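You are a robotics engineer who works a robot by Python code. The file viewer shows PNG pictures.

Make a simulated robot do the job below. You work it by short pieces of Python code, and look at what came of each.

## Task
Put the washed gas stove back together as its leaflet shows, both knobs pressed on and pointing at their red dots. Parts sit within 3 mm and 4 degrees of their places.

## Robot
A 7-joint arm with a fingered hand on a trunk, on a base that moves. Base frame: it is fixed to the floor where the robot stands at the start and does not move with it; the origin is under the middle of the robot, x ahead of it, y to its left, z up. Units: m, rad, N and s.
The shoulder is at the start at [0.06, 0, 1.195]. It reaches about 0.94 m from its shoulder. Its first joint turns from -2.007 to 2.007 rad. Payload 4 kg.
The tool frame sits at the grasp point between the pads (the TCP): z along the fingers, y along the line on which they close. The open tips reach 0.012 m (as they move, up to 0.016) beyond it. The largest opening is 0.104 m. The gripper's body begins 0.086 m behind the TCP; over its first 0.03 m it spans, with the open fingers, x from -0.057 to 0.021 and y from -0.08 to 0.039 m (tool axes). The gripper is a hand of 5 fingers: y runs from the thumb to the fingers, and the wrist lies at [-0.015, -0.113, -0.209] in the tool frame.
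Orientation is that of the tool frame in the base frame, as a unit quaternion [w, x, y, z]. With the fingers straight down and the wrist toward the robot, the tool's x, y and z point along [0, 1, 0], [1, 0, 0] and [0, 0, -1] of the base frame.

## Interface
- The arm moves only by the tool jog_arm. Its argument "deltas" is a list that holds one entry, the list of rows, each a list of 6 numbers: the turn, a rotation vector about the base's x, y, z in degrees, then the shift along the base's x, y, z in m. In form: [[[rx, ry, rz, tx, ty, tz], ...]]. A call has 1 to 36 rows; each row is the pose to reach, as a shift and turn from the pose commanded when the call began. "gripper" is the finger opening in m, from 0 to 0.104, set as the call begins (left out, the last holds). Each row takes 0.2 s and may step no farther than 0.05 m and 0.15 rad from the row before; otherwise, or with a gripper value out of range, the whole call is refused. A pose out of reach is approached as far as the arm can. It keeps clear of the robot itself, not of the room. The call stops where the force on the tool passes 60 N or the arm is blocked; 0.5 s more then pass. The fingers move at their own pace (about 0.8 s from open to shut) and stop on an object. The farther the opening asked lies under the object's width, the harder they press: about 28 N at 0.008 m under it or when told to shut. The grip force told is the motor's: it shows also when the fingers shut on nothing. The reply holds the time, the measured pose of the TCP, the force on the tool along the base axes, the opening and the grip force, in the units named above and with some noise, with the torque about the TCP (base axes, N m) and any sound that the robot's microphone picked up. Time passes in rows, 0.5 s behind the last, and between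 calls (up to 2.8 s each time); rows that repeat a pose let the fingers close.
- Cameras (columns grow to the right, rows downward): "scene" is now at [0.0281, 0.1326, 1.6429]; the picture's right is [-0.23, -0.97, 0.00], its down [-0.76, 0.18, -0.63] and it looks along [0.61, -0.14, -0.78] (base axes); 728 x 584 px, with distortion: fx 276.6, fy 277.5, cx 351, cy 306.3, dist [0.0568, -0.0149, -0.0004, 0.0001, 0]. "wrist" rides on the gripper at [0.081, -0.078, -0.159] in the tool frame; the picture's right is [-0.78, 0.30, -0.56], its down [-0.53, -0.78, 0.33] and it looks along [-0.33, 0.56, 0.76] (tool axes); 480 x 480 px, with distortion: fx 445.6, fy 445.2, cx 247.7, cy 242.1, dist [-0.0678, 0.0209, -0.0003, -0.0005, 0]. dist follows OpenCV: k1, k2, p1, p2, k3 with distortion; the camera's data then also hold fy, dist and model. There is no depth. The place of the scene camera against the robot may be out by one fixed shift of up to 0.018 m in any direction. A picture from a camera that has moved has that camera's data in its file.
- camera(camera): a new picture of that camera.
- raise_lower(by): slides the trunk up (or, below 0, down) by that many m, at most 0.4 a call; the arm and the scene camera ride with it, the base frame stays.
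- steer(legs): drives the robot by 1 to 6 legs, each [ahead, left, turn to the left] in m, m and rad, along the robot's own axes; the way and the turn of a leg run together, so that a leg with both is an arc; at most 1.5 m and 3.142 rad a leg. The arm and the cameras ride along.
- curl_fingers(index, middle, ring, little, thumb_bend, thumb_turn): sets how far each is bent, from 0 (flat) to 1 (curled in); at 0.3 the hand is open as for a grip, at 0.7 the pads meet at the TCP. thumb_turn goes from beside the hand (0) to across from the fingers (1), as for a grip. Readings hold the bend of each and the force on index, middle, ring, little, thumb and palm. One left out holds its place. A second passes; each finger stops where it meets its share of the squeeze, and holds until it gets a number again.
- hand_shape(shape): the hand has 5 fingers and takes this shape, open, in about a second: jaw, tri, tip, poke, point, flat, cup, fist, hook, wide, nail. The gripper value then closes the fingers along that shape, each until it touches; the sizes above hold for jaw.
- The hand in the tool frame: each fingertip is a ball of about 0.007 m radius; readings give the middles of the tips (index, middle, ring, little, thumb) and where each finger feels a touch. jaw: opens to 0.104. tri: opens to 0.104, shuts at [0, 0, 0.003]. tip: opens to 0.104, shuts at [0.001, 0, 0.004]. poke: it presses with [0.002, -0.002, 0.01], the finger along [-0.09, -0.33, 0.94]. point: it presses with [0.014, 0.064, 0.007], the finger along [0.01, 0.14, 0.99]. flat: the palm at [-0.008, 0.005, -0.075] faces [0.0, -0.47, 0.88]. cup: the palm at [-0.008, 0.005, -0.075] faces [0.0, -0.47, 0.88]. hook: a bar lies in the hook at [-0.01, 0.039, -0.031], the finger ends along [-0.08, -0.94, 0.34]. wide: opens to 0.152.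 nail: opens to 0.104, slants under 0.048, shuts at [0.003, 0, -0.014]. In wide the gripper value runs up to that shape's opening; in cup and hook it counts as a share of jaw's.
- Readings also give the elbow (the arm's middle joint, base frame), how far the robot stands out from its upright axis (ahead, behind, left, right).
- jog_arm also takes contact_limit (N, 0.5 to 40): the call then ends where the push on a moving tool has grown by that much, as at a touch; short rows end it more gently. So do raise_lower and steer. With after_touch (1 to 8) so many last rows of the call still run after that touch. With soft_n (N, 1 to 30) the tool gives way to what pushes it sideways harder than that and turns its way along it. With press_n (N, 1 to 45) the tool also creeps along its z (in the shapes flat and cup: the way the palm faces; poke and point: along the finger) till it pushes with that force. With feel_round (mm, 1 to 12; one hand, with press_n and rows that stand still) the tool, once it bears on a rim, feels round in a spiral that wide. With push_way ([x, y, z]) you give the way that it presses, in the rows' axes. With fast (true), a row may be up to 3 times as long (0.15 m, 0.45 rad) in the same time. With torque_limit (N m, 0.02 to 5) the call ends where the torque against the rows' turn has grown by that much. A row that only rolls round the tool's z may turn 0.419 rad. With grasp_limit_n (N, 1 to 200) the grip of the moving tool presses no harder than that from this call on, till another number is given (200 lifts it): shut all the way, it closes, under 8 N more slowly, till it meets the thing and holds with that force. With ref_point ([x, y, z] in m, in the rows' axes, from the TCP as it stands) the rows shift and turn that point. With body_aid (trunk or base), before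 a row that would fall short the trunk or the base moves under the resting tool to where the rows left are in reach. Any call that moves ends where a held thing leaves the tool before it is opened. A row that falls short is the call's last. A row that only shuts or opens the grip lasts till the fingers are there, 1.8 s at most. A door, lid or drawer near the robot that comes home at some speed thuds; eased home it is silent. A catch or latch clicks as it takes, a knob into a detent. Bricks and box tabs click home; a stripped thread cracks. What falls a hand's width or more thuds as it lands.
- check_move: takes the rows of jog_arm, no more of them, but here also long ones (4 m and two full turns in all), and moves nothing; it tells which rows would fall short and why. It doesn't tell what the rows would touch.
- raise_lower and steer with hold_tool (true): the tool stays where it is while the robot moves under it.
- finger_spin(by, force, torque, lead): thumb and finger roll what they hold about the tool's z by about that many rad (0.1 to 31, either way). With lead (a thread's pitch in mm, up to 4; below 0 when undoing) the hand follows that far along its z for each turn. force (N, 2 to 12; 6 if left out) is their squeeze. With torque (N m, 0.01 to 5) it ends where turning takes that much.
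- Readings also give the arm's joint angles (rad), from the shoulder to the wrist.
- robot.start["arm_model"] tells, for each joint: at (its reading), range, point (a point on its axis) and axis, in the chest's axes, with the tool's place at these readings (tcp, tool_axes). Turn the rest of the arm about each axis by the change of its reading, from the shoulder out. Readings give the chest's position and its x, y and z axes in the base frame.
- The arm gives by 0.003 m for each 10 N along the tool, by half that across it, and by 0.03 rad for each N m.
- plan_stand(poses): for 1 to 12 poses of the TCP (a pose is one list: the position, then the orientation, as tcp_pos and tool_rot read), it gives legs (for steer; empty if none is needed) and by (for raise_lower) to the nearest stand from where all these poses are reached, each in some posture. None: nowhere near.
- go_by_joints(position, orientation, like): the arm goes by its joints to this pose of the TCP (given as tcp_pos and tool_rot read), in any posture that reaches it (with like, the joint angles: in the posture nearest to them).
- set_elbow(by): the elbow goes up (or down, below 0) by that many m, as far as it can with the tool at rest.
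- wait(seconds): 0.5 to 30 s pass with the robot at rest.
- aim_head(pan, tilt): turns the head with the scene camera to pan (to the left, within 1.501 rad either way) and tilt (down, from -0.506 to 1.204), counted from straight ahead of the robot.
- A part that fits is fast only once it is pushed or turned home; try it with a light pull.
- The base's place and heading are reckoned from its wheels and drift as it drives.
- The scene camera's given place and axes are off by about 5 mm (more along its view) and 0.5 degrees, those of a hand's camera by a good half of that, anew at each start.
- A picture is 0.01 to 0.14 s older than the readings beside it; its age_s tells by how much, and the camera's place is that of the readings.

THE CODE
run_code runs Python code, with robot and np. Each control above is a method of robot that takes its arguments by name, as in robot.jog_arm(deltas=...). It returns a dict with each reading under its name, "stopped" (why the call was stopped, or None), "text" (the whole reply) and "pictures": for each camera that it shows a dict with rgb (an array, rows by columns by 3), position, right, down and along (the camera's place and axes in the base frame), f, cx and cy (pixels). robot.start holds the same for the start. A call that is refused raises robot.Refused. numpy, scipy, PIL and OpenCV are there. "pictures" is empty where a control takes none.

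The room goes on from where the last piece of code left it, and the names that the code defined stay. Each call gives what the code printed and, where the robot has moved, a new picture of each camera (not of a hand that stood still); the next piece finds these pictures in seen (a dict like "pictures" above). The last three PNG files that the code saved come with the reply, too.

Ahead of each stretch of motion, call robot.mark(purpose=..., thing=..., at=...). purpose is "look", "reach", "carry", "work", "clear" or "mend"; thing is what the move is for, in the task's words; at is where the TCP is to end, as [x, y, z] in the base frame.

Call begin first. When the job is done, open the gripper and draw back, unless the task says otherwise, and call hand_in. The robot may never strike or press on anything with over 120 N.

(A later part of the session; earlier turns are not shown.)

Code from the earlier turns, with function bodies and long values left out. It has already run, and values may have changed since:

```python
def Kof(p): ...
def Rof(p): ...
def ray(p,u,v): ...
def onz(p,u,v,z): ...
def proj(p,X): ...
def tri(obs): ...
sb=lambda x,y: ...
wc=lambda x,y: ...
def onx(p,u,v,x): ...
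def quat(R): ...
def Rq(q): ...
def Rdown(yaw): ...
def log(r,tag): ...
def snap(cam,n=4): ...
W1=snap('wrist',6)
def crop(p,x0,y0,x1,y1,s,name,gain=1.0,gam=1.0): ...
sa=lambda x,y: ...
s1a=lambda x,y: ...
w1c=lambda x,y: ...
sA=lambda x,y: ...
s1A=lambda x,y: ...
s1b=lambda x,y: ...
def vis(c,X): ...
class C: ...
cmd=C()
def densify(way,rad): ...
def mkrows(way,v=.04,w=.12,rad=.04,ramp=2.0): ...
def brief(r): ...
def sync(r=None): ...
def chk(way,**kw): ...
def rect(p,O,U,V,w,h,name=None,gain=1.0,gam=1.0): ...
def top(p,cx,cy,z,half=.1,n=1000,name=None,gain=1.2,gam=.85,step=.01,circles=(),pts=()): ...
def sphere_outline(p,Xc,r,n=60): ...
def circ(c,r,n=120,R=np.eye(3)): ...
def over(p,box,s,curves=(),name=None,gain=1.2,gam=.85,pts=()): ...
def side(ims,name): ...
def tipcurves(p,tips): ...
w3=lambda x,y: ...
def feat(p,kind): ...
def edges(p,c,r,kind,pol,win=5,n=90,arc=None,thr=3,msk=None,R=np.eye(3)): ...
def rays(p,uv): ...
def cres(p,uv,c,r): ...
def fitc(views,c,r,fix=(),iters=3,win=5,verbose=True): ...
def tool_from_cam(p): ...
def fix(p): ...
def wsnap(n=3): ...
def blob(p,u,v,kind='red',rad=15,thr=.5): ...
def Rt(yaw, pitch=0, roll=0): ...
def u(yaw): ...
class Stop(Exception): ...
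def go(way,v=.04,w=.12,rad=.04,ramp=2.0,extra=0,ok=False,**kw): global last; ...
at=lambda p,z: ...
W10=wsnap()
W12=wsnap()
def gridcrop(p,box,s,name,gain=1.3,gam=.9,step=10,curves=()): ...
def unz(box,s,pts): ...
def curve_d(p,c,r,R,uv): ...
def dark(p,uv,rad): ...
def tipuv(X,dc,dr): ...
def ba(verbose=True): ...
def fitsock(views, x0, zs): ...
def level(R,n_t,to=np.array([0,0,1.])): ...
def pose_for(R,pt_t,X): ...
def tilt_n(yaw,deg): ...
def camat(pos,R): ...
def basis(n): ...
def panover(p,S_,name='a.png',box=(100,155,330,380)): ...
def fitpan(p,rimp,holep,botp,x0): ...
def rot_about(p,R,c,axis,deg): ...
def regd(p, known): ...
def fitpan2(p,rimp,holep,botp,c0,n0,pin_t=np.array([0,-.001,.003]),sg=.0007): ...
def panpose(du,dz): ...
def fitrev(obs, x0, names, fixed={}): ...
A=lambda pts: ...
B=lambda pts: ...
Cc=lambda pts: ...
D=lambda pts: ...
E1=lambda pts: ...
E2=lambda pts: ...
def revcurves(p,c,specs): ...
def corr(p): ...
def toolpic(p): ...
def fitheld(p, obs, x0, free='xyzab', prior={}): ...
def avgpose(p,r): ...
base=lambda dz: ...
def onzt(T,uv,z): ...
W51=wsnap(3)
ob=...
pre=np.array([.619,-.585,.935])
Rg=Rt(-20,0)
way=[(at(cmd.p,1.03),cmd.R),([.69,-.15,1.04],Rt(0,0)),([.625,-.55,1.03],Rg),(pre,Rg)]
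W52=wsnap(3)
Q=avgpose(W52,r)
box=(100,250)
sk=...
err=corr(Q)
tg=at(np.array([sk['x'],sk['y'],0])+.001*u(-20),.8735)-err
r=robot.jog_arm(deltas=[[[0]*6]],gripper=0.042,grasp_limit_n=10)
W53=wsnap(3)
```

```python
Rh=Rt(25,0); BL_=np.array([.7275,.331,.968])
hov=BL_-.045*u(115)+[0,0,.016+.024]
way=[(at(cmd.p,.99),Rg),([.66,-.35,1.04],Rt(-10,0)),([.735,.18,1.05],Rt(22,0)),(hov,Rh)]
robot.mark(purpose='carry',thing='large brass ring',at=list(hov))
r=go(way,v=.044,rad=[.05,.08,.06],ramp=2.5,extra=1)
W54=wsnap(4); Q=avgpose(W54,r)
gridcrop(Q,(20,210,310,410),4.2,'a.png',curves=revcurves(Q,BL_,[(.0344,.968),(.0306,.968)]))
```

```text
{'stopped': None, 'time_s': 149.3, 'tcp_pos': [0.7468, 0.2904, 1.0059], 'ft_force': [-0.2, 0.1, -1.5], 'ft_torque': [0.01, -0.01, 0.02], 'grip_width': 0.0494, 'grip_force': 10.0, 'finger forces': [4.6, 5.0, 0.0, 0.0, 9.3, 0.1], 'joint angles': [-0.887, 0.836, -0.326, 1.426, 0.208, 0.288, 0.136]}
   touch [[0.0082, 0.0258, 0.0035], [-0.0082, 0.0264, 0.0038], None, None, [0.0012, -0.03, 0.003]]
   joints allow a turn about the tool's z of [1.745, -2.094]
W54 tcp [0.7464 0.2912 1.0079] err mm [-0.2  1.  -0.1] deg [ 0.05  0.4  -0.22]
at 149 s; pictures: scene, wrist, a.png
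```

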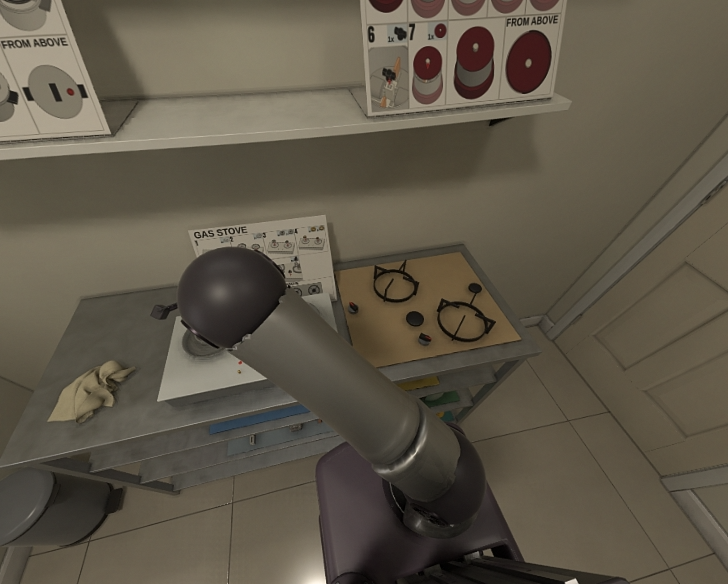

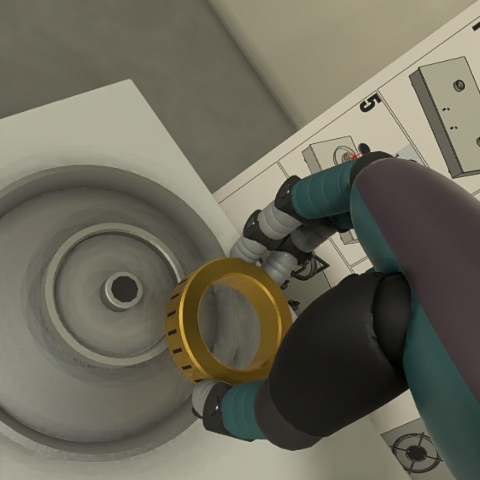

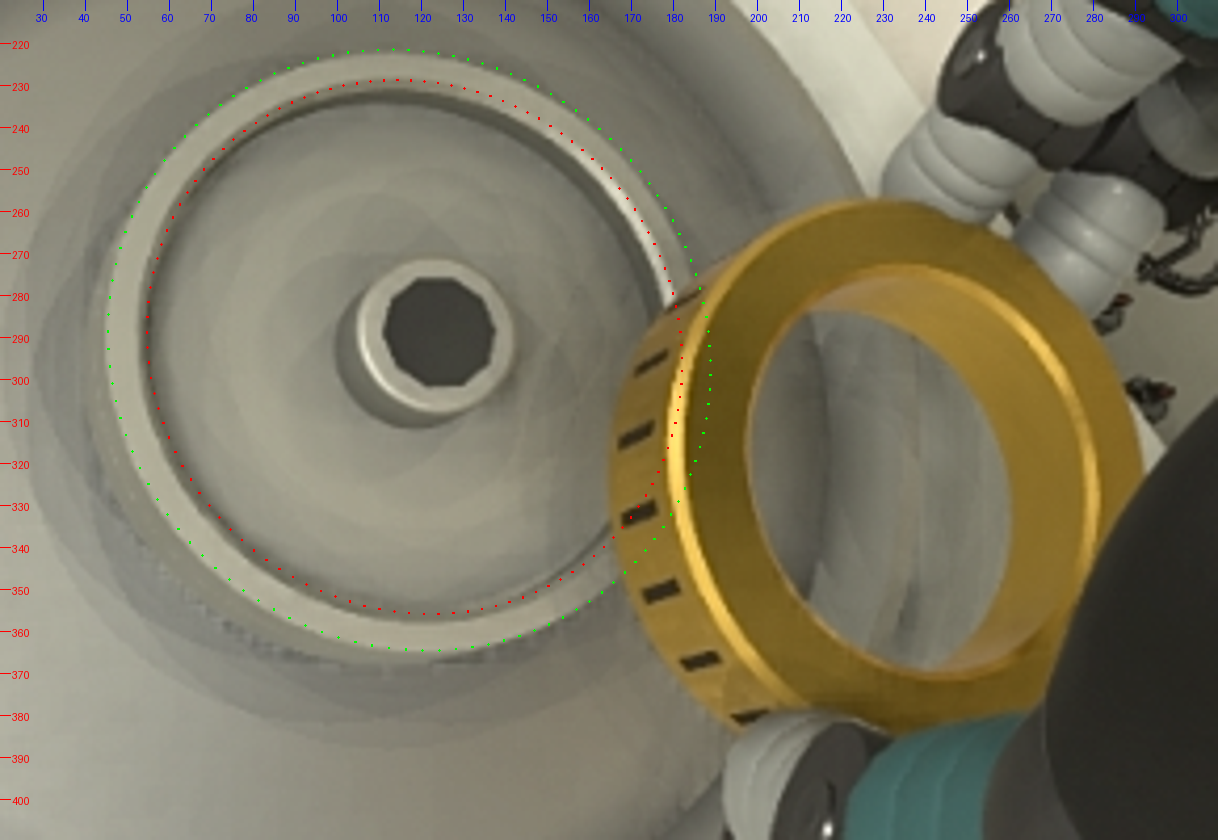

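```python
box=(20,210)
q=dark(Q,dark(Q,(124,289),17),17); X=onz(Q,*q,.9725); print(X)
sk=fitrev([(Q,'R','z',unz(box,4.2,[(390,52),(270,78),(160,180),(108,330),(140,480),(250,600),(420,654),(560,625),(520,75),(630,170),(685,260)])),(Q,'Ri','z',unz(box,4.2,[(390,89),(270,120),(180,205),(139,340),(175,475),(280,582),(420,621),(550,592)]))],dict(x=.727,y=.33,R=.0344,Ri=.031),None,fixed=dict(z=.968))
ob=[(.0295,0,unz(box,4.2,[(870,198),(790,222),(705,310),(666,440),(690,580),(760,695),(980,225),(1070,305),(1125,400),(1143,470)])),
    (.0209,0,unz(box,4.2,[(895,265),(805,308),(747,430),(770,560),(840,648),(930,680),(1030,645),(1098,500),(1065,380),(990,295)])),
    (.0295,-.0148,unz(box,4.2,[(680,295),(630,370),(609,480),(635,600),(690,685),(735,725)])),
    (.0209,-.0148,unz(box,4.2,[(830,310),(920,340),(990,430),(1011,530),(985,625)]))]
c,n=fitheld(W54,ob,[0,-.001,.001],prior={'z':(.001,.0005)})
t,R=Q['tool']; ct=c-n*.0148; print(ct)
S_=at((X+np.array([sk['x'],sk['y'],0]))/2,.968); err=t-cmd.p; base=lambda dz:pose_for(R,ct,S_+[0,0,dz])-err
robot.mark(purpose='carry',thing='large brass ring',at=list(base(-.004)))
r=go([(base(.013),Rh),(base(.003),Rh)],v=.013,rad=.008,extra=1)
W55=wsnap(3); Q=avgpose(W55,r); t,R=Q['tool']
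gridcrop(Q,(130,230,320,410),5.5,'a.png',curves=revcurves(Q,t+R@ct,[(.0344,.968),(.031,.968),(.0064,.9725)]))
print(t+R@ct-S_)
```

```text
[0.7262 0.331  0.9725]
{'x': 0.7268, 'y': 0.3306, 'R': 0.0343, 'Ri': 0.0308, 'z': 0.968} rms 0.8
held [-0.0004 -0.0016  0.0011] tilt deg [-1.0611 -0.4226] rms 1.17
[-0.0005 -0.0013  0.0159]
{'stopped': None, 'time_s': 151.1, 'tcp_pos': [0.7279, 0.3303, 0.9871], 'ft_force': [-0.9, 0.9, -1.6], 'ft_torque': [-0.03, 0.01, 0.01], 'grip_width': 0.0494, 'grip_force': 10.8, 'finger forces': [4.6, 5.1, 0.0, 0.0, 9.2, 0.1], 'joint angles': [-0.998, 0.909, -0.389, 1.377, 0.211, 0.295, 0.236]}
   touch [[0.008, 0.0265, 0.0038], [-0.0078, 0.0265, 0.0043], None, None, [0.0011, -0.0301, 0.0032]]
   joints allow a turn about the tool's z of [1.571, -1.92]
W55 tcp [0.7269 0.3311 0.9884] err mm [-0.6 -0.   0.4] deg [ 0.    0.41 -0.15]
[-0.0002 -0.0011  0.0038]
at 151 s; pictures: scene, wrist, a.png
```

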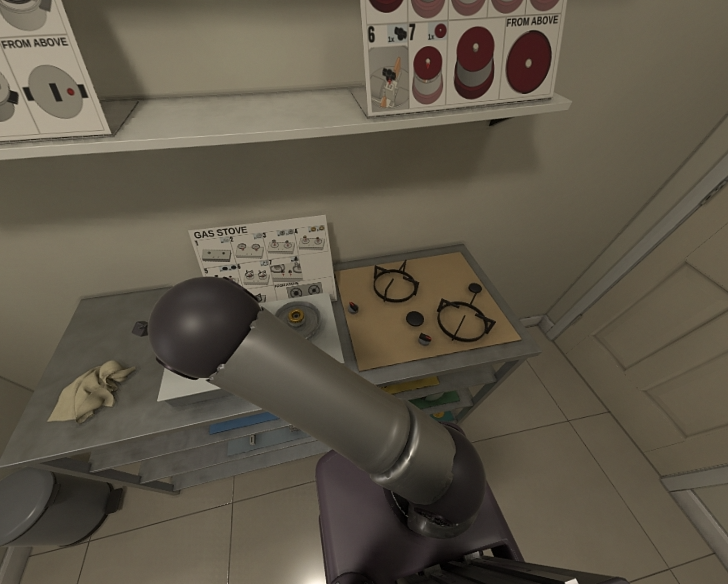

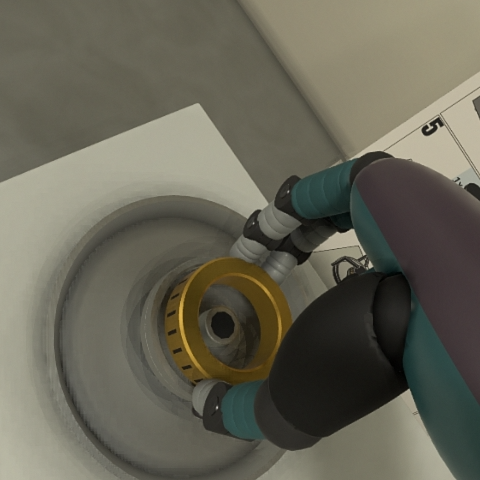

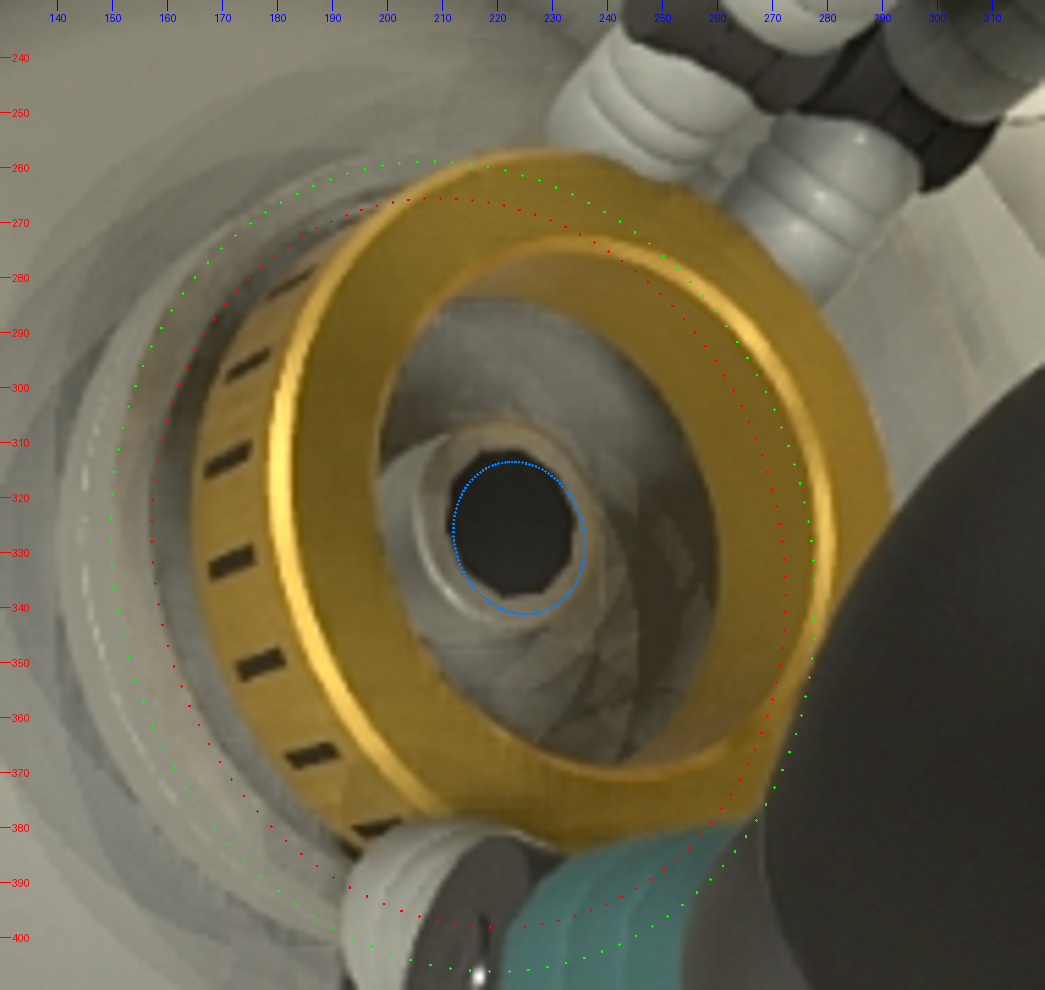

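```python
q=dark(Q,dark(Q,(222,324),15),15); d=onz(Q,*q,.9725)-(t+R@ct); d[2]=0; print(q,d)
r=go([(cmd.p+d*.9+[0,0,-.001],Rh),(cmd.p+d*.9+[0,0,-.012],Rh)],v=.002,rad=.0005,ramp=1,contact_limit=3,ok=True)
W56=wsnap(3); Q=avgpose(W56,r); t,R=Q['tool']; print(t+R@ct-S_)
gridcrop(Q,(130,230,320,410),5.5,'a.png')
```

```text
[222.297  324.4994] [0.0001 0.0016 0.    ]
{'stopped': "stopped in row 8: the force on the tool changed by as much as was asked; the commanded pose now lies on the row's line, as far along as the tool got", 'time_s': 153.2, 'tcp_pos': [0.7275, 0.3317, 0.9822], 'ft_force': [1.0, -1.7, 0.1], 'ft_torque': [0.02, 0.0, 0.0], 'grip_width': 0.0497, 'grip_force': 9.3, 'finger forces': [4.8, 5.7, 0.0, 0.1, 9.7, 0.1], 'joint angles': [-1.0, 0.925, -0.387, 1.37, 0.213, 0.284, 0.243]}
   touch [[0.0081, 0.0259, 0.0042], [-0.0076, 0.0258, 0.0039], None, None, [0.0004, -0.0298, 0.0031]]
   joints allow a turn about the tool's z of [1.571, -1.92]
   stopped in row 8 the force on the tool changed by as much as was asked; the commanded pose now lies on the row's line, as far along as the tool got
W56 tcp [0.7254 0.3327 0.9809] err mm [0. 0. 0.] deg [0. 0. 0.]
[-0.0012  0.0004 -0.0024]
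at 153 s; pictures: scene, wrist, a.png
```

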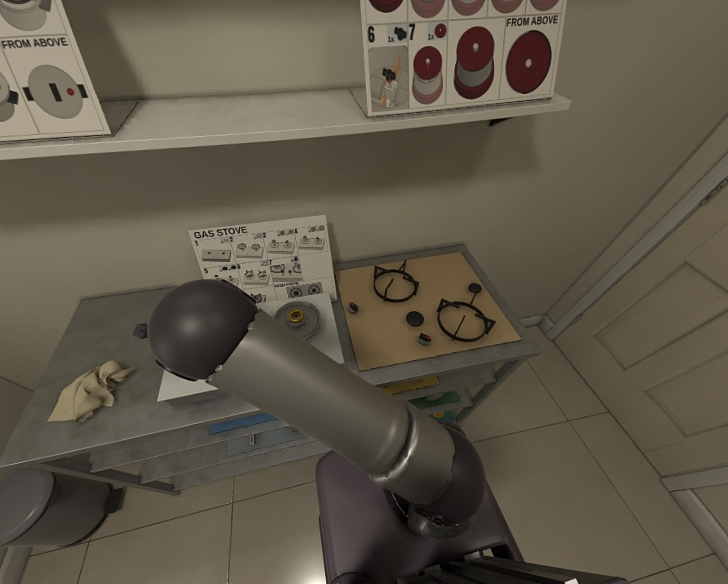

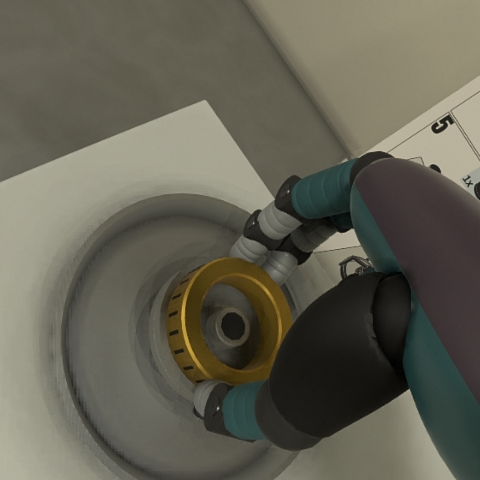

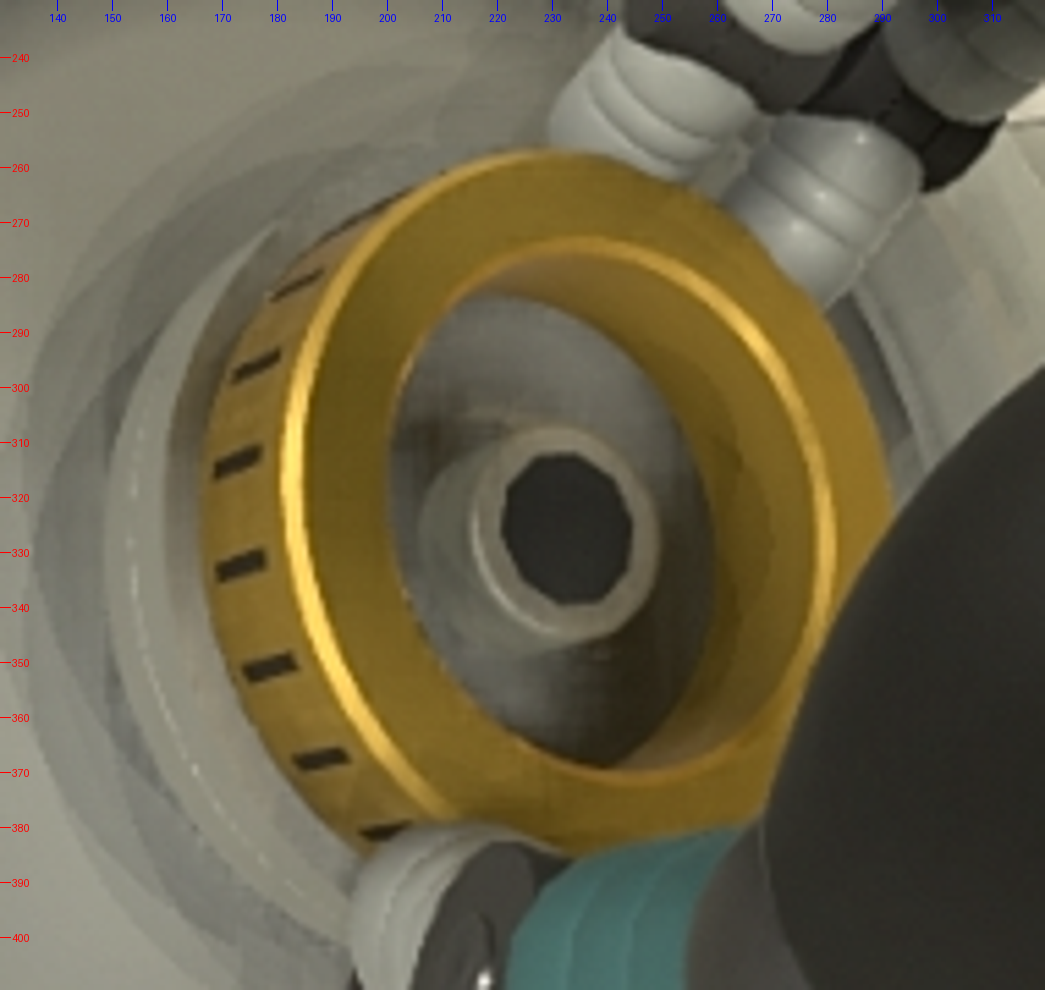

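```python
robot.mark(purpose='clear',thing='large brass ring',at=list(cmd.p))
r=robot.jog_arm(deltas=[[[0,0,0,0,0,0]]],gripper=0.072); brief(r)
W57=wsnap(3)
gridcrop(W57,(130,230,320,410),5.5,'a.png')
side([gridcrop(W53,(180,0,280,95),6,None,gain=2.2,gam=.7),gridcrop(W10,(350,385,460,480),6,None,gain=2.2,gam=.7)],'b.png')
side([gridcrop(W12,(265,425,365,480),6,None,gain=2.2,gam=.7),gridcrop(W52,(135,60,225,145),6,None,gain=2.2,gam=.7)],'c.png')
```

```text
{'stopped': None, 'time_s': 154.7, 'tcp_pos': [0.7265, 0.3341, 0.9804], 'ft_force': [0.2, 0.1, -0.1], 'ft_torque': [0.01, 0.04, -0.01], 'grip_width': 0.0722, 'grip_force': 0.1, 'finger forces': [0.0, 0.0, 0.0, 0.0, 0.0, 0.0], 'joint angles': [-1.002, 0.927, -0.387, 1.368, 0.213, 0.286, 0.244]}
   mean force [0.29, -0.18, -0.01]
   joints allow a turn about the tool's z of [1.571, -1.92]
W57 tcp [0.7268 0.334  0.9808] err mm [ 1.4  1.3 -0.1] deg [ 0.02  0.04 -0.01]
at 155 s; pictures: scene, wrist, a.png, b.png, c.png
```

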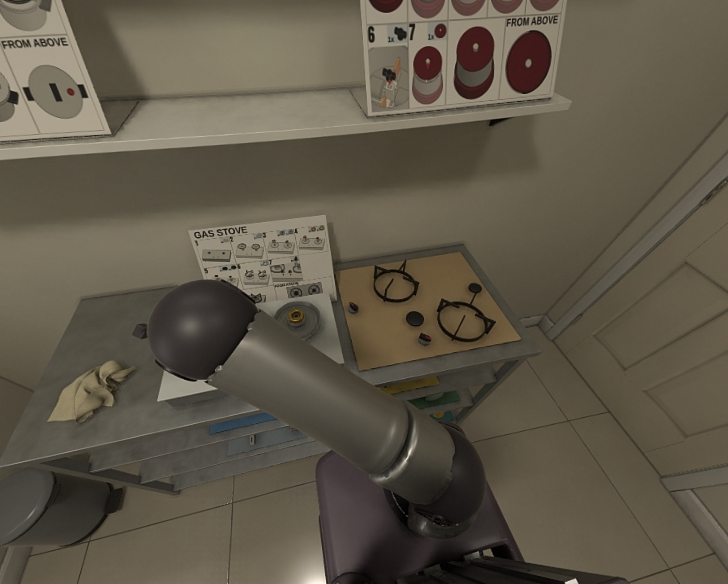

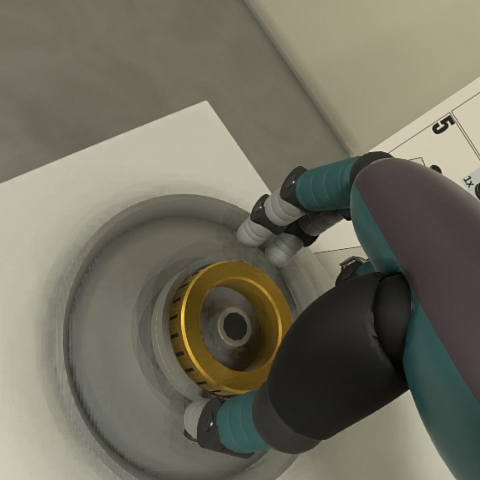

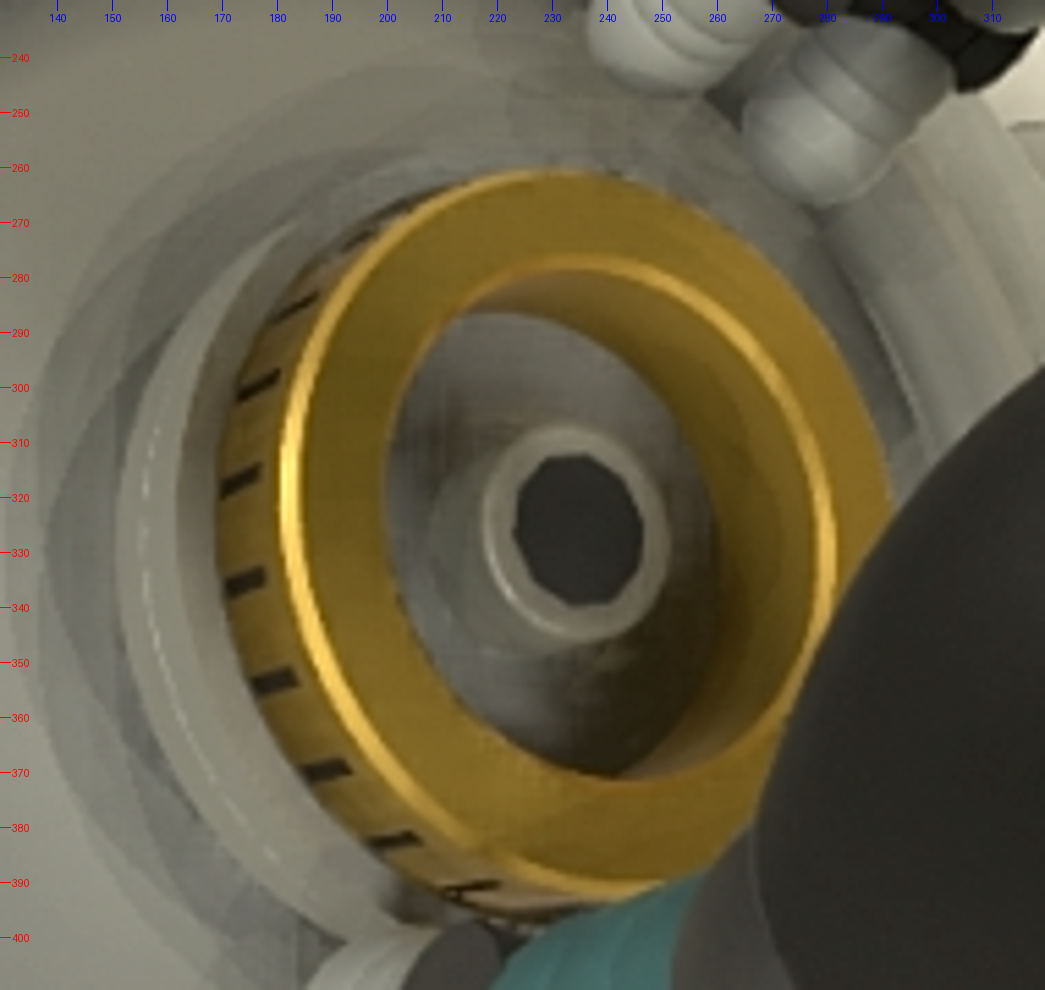

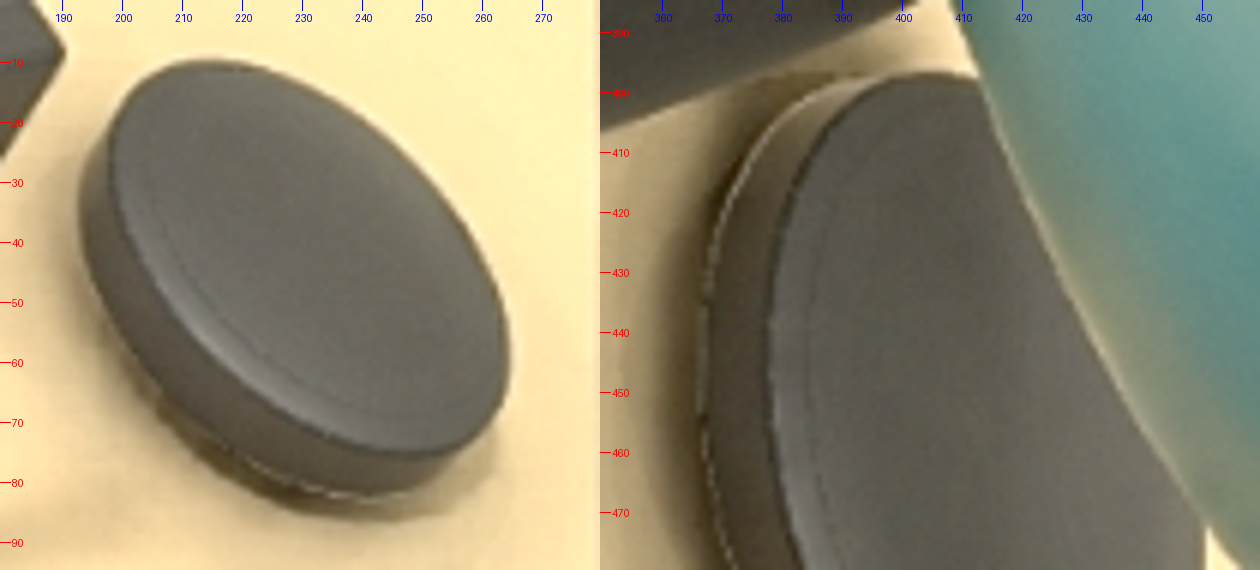

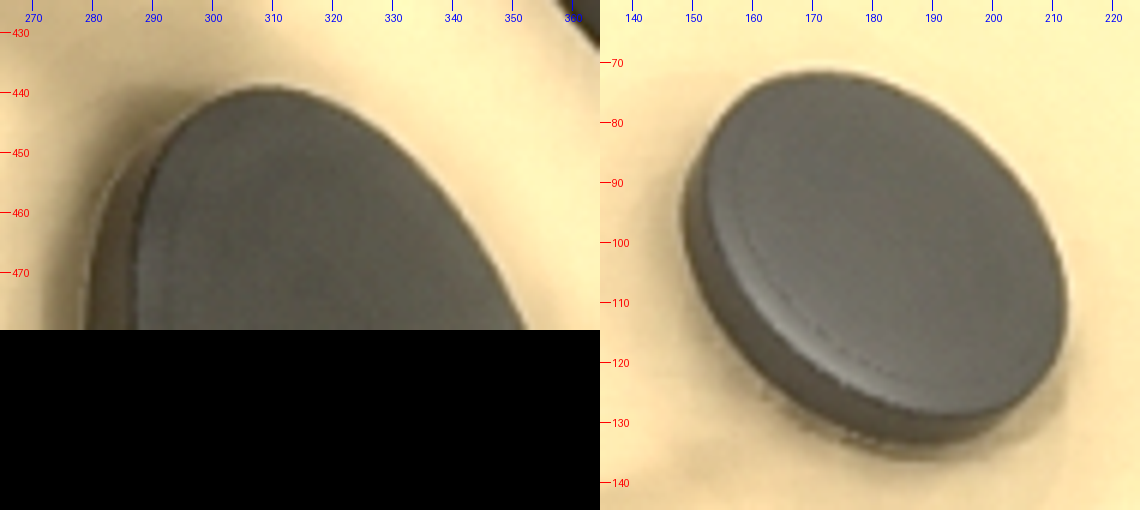

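```python
box=(130,230)
ob=[(.0295,0,unz(box,5.5,[(550,169),(450,190),(345,275),(279,440),(300,620),(380,770),(490,865),(620,900),(680,198),(790,300),(865,420),(893,495)])),
    (.0209,0,unz(box,5.5,[(570,256),(460,305),(387,450),(410,610),(490,725),(620,785),(750,740),(832,560),(790,400),(690,290)]))]
c,n=fitheld(W57,ob,[0,-.001,.003]); t,R=W57['tool']; print(t+R@c,R@n)
A=lambda pts:unz((180,0),6,pts); B=lambda pts:unz((135,60),6,np.array(pts)-[600,0])
obs=[(W53,'R','zt',A([(210,59),(140,88),(108,170),(135,265),(220,370),(320,435),(410,457),(485,425),(511,350),(475,235),(390,135),(290,76)])),
(W53,'R','zb',A([(78,215),(100,305),(165,400),(260,468),(360,497),(425,484)])),
(W52,'R','zt',B([(825,70),(745,97),(705,180),(735,280),(820,365),(950,416),(1040,380),(1068,300),(1030,195),(930,100)])),
(W52,'R','zb',B([(682,215),(710,310),(790,395),(920,446),(990,428)]))]
CS=fitrev(obs,dict(x=.785,y=-.578,R=.023,zt=.869,zb=.863),None)
for zt in (.868,.870): fitrev(obs,dict(x=.785,y=-.578,R=.023,zb=.863),None,fixed=dict(zt=zt))
A=lambda pts:unz((350,385),6,np.array(pts)-[600,0]); B=lambda pts:unz((265,425),6,pts)
e1=edges(W1,[.70,-.309,.868],.030,'g',1,win=5,arc=[(-90,40)])
obs=[(W10,'R','zt',A([(925,72),(860,95),(800,180),(770,310),(775,460),(800,560),(1206,540)])),
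(W10,'R','zb',A([(830,85),(760,145),(715,250),(704,400),(730,560)])),
(W12,'R','zt',B([(270,86),(200,108),(150,185),(136,300),(360,112),(450,195),(520,315)])),
(W12,'R','zb',B([(130,160),(95,240),(87,320)])),(W1,'R','zt',e1)]
CB=fitrev(obs,dict(x=.70,y=-.309,R=.030,zt=.869,zb=.863),None)
```

```text
held [-0.0016 -0.0016  0.002 ] tilt deg [ 1.2693 -0.3241] rms 0.89
[0.726  0.3319 0.9788] [0.0254 0.0142 0.9996]
{'x': 0.783, 'y': -0.5768, 'R': 0.0231, 'zt': 0.8709, 'zb': 0.8641} rms 0.44
{'x': 0.7863, 'y': -0.5783, 'R': 0.0234, 'zb': 0.8611, 'zt': 0.868} rms 0.62
{'x': 0.784, 'y': -0.5773, 'R': 0.0232, 'zb': 0.8631, 'zt': 0.87} rms 0.47
{'x': 0.7011, 'y': -0.31, 'R': 0.0299, 'zt': 0.8693, 'zb': 0.8622} rms 0.48
at 155 s; pictures: none, as the robot has not moved
```

```python
pre=np.array([.701,-.310,.925]); Rg=Rt(0,0)
way=[(at(cmd.p,1.03),cmd.R),([.725,.15,1.045],Rt(18,0)),([.703,-.27,1.02],Rg),(pre,Rg)]
robot.mark(purpose='reach',thing='large burner cap',at=list(pre))
r=go(way,v=.046,rad=[.025,.08,.06],gripper=.076,extra=1)
W58=wsnap(3); Q=avgpose(W58,r)
xc,E=fitc([(Q,'g',1,dict(arc=[(-130,35)]))],[.701,-.310,.8695],.03,fix='z',win=8)
gridcrop(Q,(100,250,270,420),6,'a.png',gain=2,gam=.7,curves=revcurves(Q,xc,[(.03,.8695),(.03,.8625)]))
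```

```text
{'stopped': None, 'time_s': 159.7, 'tcp_pos': [0.7017, -0.3086, 0.9239], 'ft_force': [0.1, 0.3, -0.7], 'ft_torque': [-0.01, 0.01, 0.02], 'grip_width': 0.076, 'grip_force': 0.1, 'finger forces': [0.0, 0.0, 0.0, 0.1, 0.0, 0.1], 'joint angles': [1.016, 0.873, 0.56, 1.878, -0.105, -0.04, -0.63]}
   joints allow a turn about the tool's z of [0.873, -3.142]
W58 tcp [ 0.7025 -0.3087  0.9255] err mm [1.5 1.3 0.5] deg [ 0.16 -0.4  -0.07]
fit [ 0.6997 -0.3092  0.8695  0.0304] n [41] med 0.08
at 160 s; pictures: scene, wrist, a.png
```

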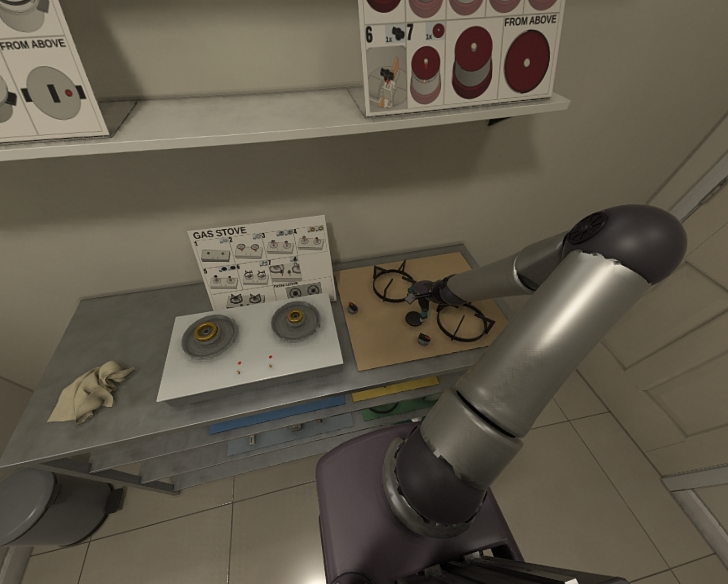

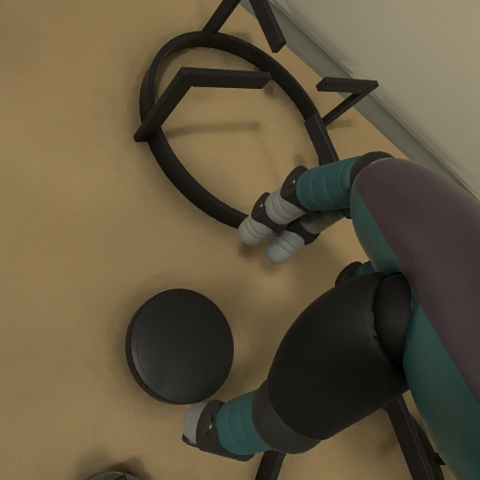

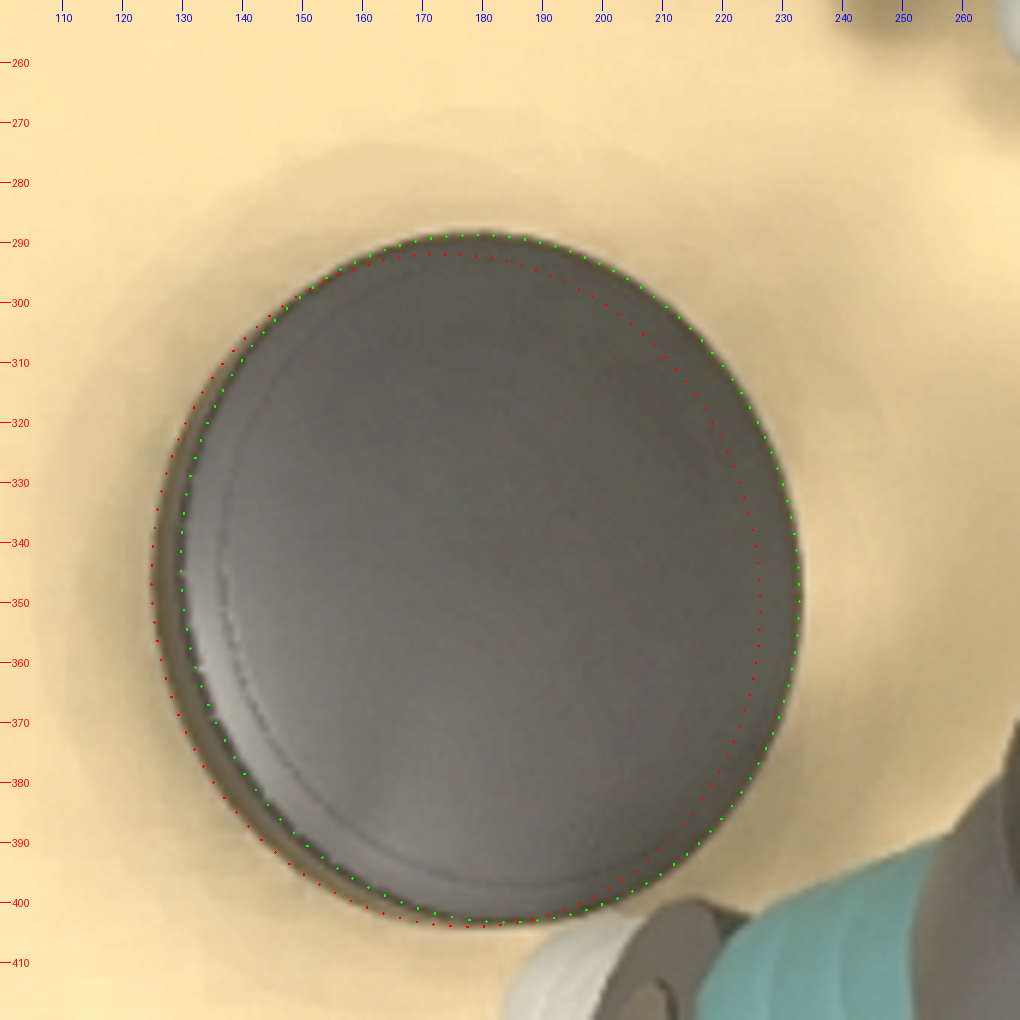

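```python
err=corr(Q); tg=at(xc[:3]+.001*u(0),.8705)-err
robot.mark(purpose='reach',thing='large burner cap',at=list(tg))
r=go([(at(tg,.9),Rg),(tg+[0,0,.008],Rg)],v=.016,rad=.01,ramp=1.5)
r=go([(tg,Rg)],v=.004,ramp=1,contact_limit=2.5,ok=True)
r=robot.jog_arm(deltas=[[[0]*6]],gripper=0.044,grasp_limit_n=10); brief(r); print(r['fingertips'])
W59=wsnap(3)
gridcrop(W59,(155,235,320,400),6,'a.png',gain=2,gam=.7)
```

```text
{'stopped': None, 'time_s': 161.2, 'tcp_pos': [0.7004, -0.3099, 0.8781], 'ft_force': [-1.0, 0.8, 0.1], 'ft_torque': [-0.02, 0.0, -0.04], 'grip_width': 0.076, 'grip_force': 0.1, 'finger forces': [0.0, 0.0, 0.1, 0.0, 0.0, 0.0], 'joint angles': [0.997, 0.997, 0.527, 1.847, -0.138, -0.12, -0.653]}
   joints allow a turn about the tool's z of [1.047, -3.142]
{'stopped': None, 'time_s': 162.4, 'tcp_pos': [0.6996, -0.3104, 0.8699], 'ft_force': [-0.3, 0.4, 0.8], 'ft_torque': [0.01, -0.02, -0.02], 'grip_width': 0.076, 'grip_force': 0.0, 'finger forces': [0.0, 0.1, 0.0, 0.0, 0.0, 0.1], 'joint angles': [0.995, 1.018, 0.522, 1.838, -0.145, -0.133, -0.656]}
   joints allow a turn about the tool's z of [6.283, -3.142]
{'stopped': None, 'time_s': 163.7, 'tcp_pos': [0.6998, -0.3103, 0.8699], 'ft_force': [-0.1, 0.4, 0.4], 'ft_torque': [0.0, 0.06, -0.01], 'grip_width': 0.0528, 'grip_force': 10.0, 'finger forces': [4.8, 4.4, 0.0, 0.0, 9.8, 0.1], 'joint angles': [0.995, 1.018, 0.522, 1.838, -0.145, -0.133, -0.656]}
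   mean force [-0.02, 0.0, 0.43]
   touch [[0.007, 0.0296, 0.004], [-0.0076, 0.0286, 0.0037], None, None, [-0.0002, -0.031, 0.0044]]
   joints allow a turn about the tool's z of [6.283, -3.142]
[[0.0097, 0.033, 0.0034], [-0.0076, 0.0329, 0.0037], [-0.0252, -0.0067, -0.0618], [-0.0355, -0.0069, -0.0667], [0.0006, -0.0352, 0.0025]]
W59 tcp [ 0.7007 -0.3108  0.8702] err mm [ 1.2 -0.2 -0.6] deg [ 0.15 -0.29 -0.07]
at 164 s; pictures: scene, wrist, a.png
```

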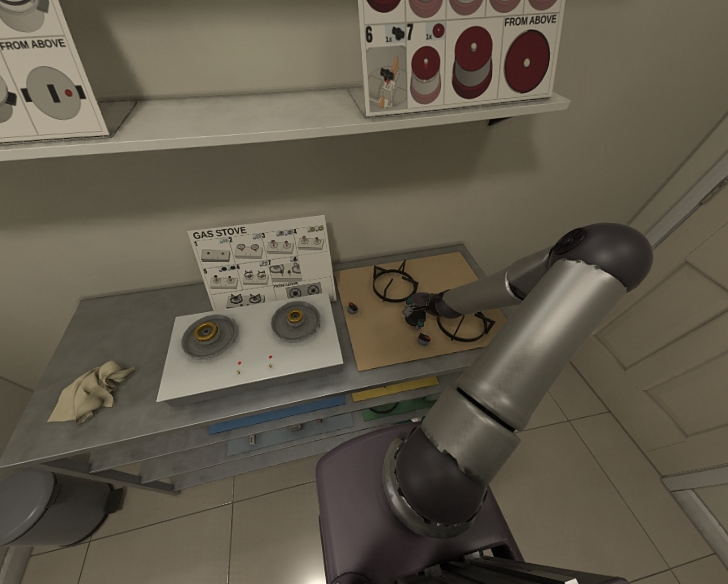

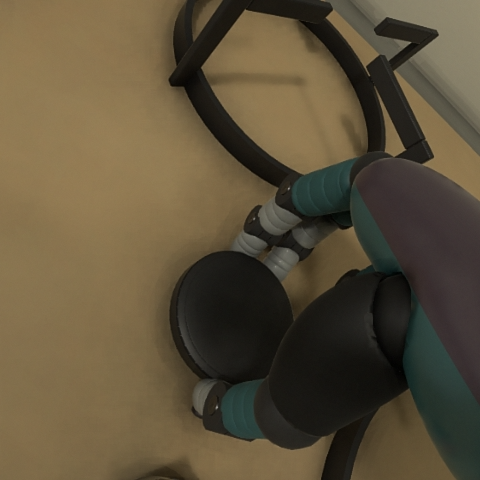

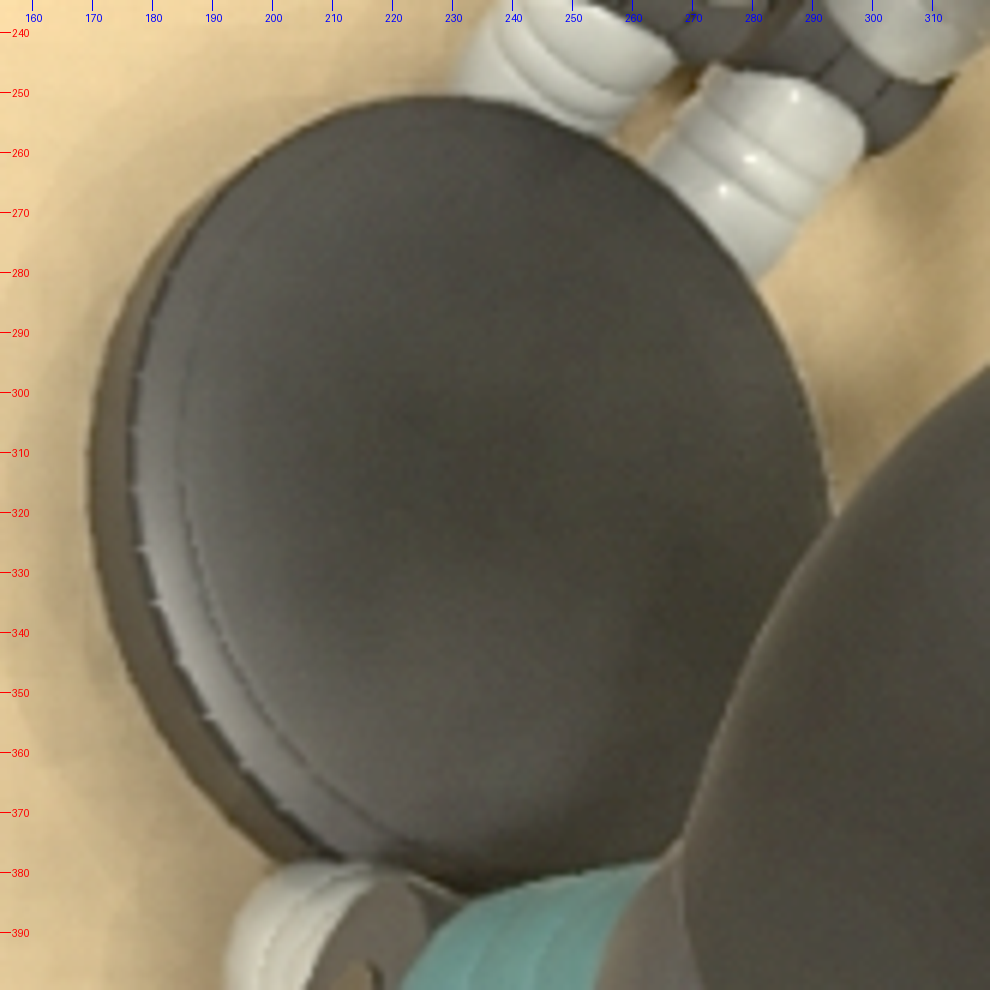

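```python
Rh=Rt(25,0); RL_=np.array([.7263,.3315,.9785])
hov=RL_-.045*u(115)+[0,0,.012+.022]
way=[(at(cmd.p,.98),Rg),([.705,-.12,1.04],Rt(6,0)),([.74,.2,1.045],Rt(22,0)),(hov,Rh)]
robot.mark(purpose='carry',thing='large burner cap',at=list(hov))
r=go(way,v=.044,rad=[.05,.08,.05],ramp=2.5,extra=1)
W60=wsnap(4); Q=avgpose(W60,r)
gridcrop(Q,(30,210,310,400),4.4,'a.png',gain=1.7,gam=.75,curves=revcurves(Q,RL_,[(.0295,.9785),(.0209,.9785)]))
```

```text
{'stopped': None, 'time_s': 168.9, 'tcp_pos': [0.7455, 0.2903, 1.0115], 'ft_force': [-0.2, 1.3, -1.6], 'ft_torque': [-0.03, 0.0, 0.0], 'grip_width': 0.052, 'grip_force': 10.2, 'finger forces': [5.1, 4.3, 0.0, 0.0, 9.1, 0.0], 'joint angles': [-0.885, 0.82, -0.314, 1.44, 0.161, 0.274, 0.169]}
   touch [[0.0081, 0.0292, 0.0038], [-0.0073, 0.028, 0.004], None, None, [-0.0002, -0.0296, 0.0034]]
   joints allow a turn about the tool's z of [1.92, -2.094]
W60 tcp [0.746  0.2898 1.0128] err mm [ 0.6 -0.9  0.3] deg [ 0.17 -0.36  0.04]
at 169 s; pictures: scene, wrist, a.png
```

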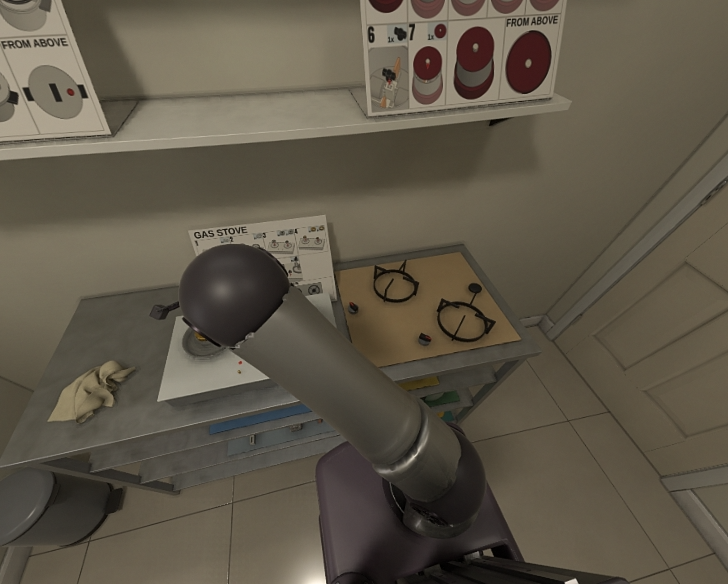

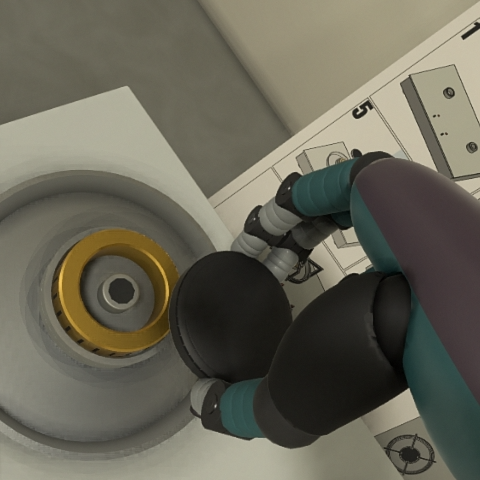

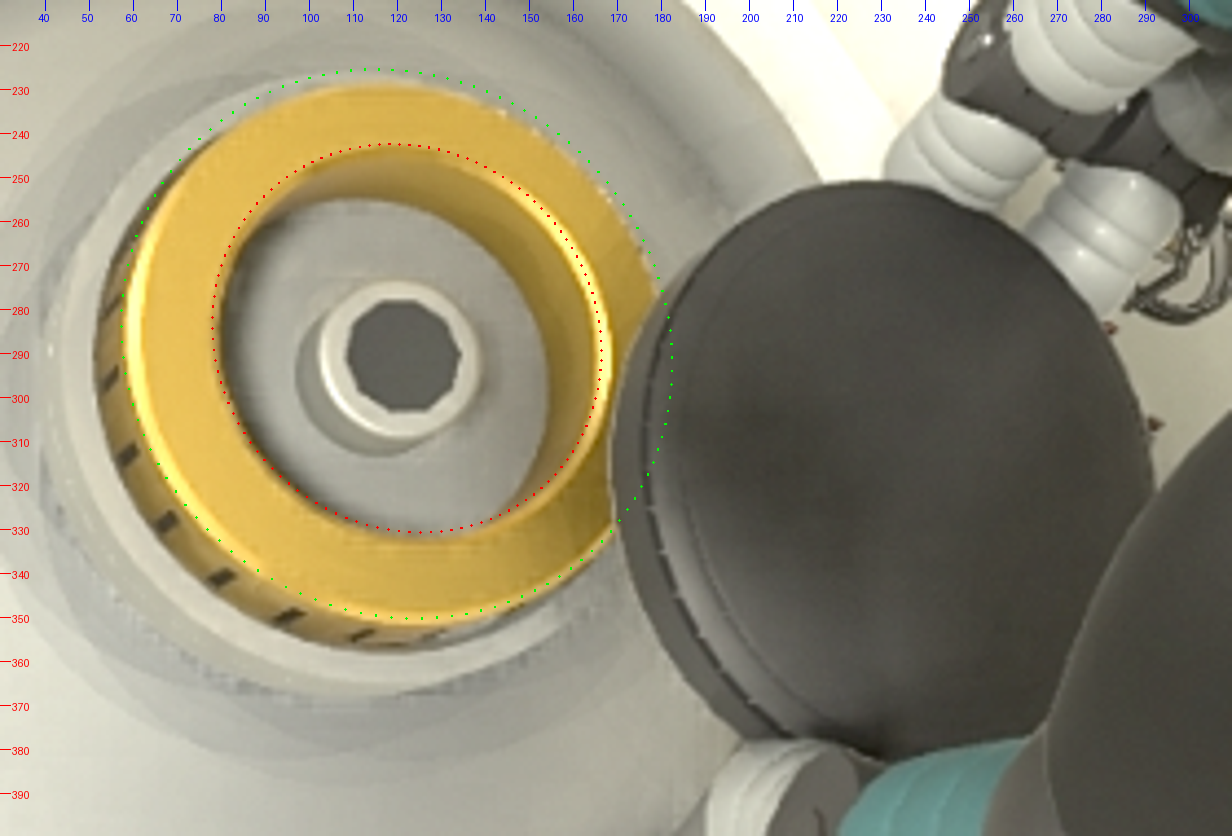

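```python
box=(30,210)
sk=fitrev([(Q,'R','z',unz(box,4.4,[(370,83),(260,108),(170,190),(123,320),(150,460),(250,575),(410,626),(550,590),(490,108),(590,180),(655,280)])),(Q,'Ri','z',unz(box,4.4,[(385,148),(280,190),(221,320),(250,440),(320,512),(420,542),(540,500),(606,370),(570,240),(490,172)]))],dict(x=.727,y=.33,R=.0295,Ri=.021),None,fixed=dict(z=.9785))
ob=[(.0302,0,unz(box,4.4,[(860,180),(770,200),(690,280),(647,430),(670,570),(730,680),(780,735),(960,203),(1060,275),(1125,380),(1154,480)])),
    (.0302,-.007,unz(box,4.4,[(660,300),(622,380),(610,480),(635,600),(690,690),(738,738)]))]
c,n=fitheld(W60,ob,[0,-.001,.0005],prior={'z':(.0005,.0005),'a':(0,.01),'b':(0,.01)})
t,R=Q['tool']; ct=c-n*.012; print(ct)
S_=np.array([sk['x'],sk['y'],.9785]); err=t-cmd.p; base=lambda dz:pose_for(R,ct,S_+[0,0,dz])-err
robot.mark(purpose='carry',thing='large burner cap',at=list(base(-.005)))
r=go([(base(.012),Rh),(base(.003),Rh)],v=.013,rad=.008,extra=1)
W61=wsnap(3); Q=avgpose(W61,r); t,R=Q['tool']
gridcrop(Q,(130,230,320,410),5.5,'a.png',gain=1.7,gam=.75,curves=revcurves(Q,t+R@ct,[(.0295,.9785),(.0209,.9785),(.0344,.968),(.0344,.955)]))
print(t+R@ct-S_)
```

```text
{'x': 0.7259, 'y': 0.3306, 'R': 0.0293, 'Ri': 0.021, 'z': 0.9785} rms 0.81
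held [ 0.0014 -0.0002  0.0006] tilt deg [0.3571 0.4587] rms 0.55
[ 0.0015 -0.0002  0.0126]
{'stopped': None, 'time_s': 170.6, 'tcp_pos': [0.7281, 0.3298, 0.9947], 'ft_force': [0.1, 0.0, -1.0], 'ft_torque': [0.03, -0.03, -0.02], 'grip_width': 0.0519, 'grip_force': 9.6, 'finger forces': [5.1, 4.4, 0.0, 0.1, 9.4, 0.0], 'joint angles': [-0.993, 0.892, -0.377, 1.386, 0.168, 0.286, 0.267]}
   touch [[0.0085, 0.0299, 0.0045], [-0.0073, 0.0283, 0.0043], None, None, [-0.0002, -0.0299, 0.003]]
   joints allow a turn about the tool's z of [1.745, -2.094]
W61 tcp [0.7273 0.3307 0.9942] err mm [ 1.   0.6 -0.2] deg [ 0.15 -0.23  0.07]
[0.001  0.0009 0.0034]
at 171 s; pictures: scene, wrist, a.png
```

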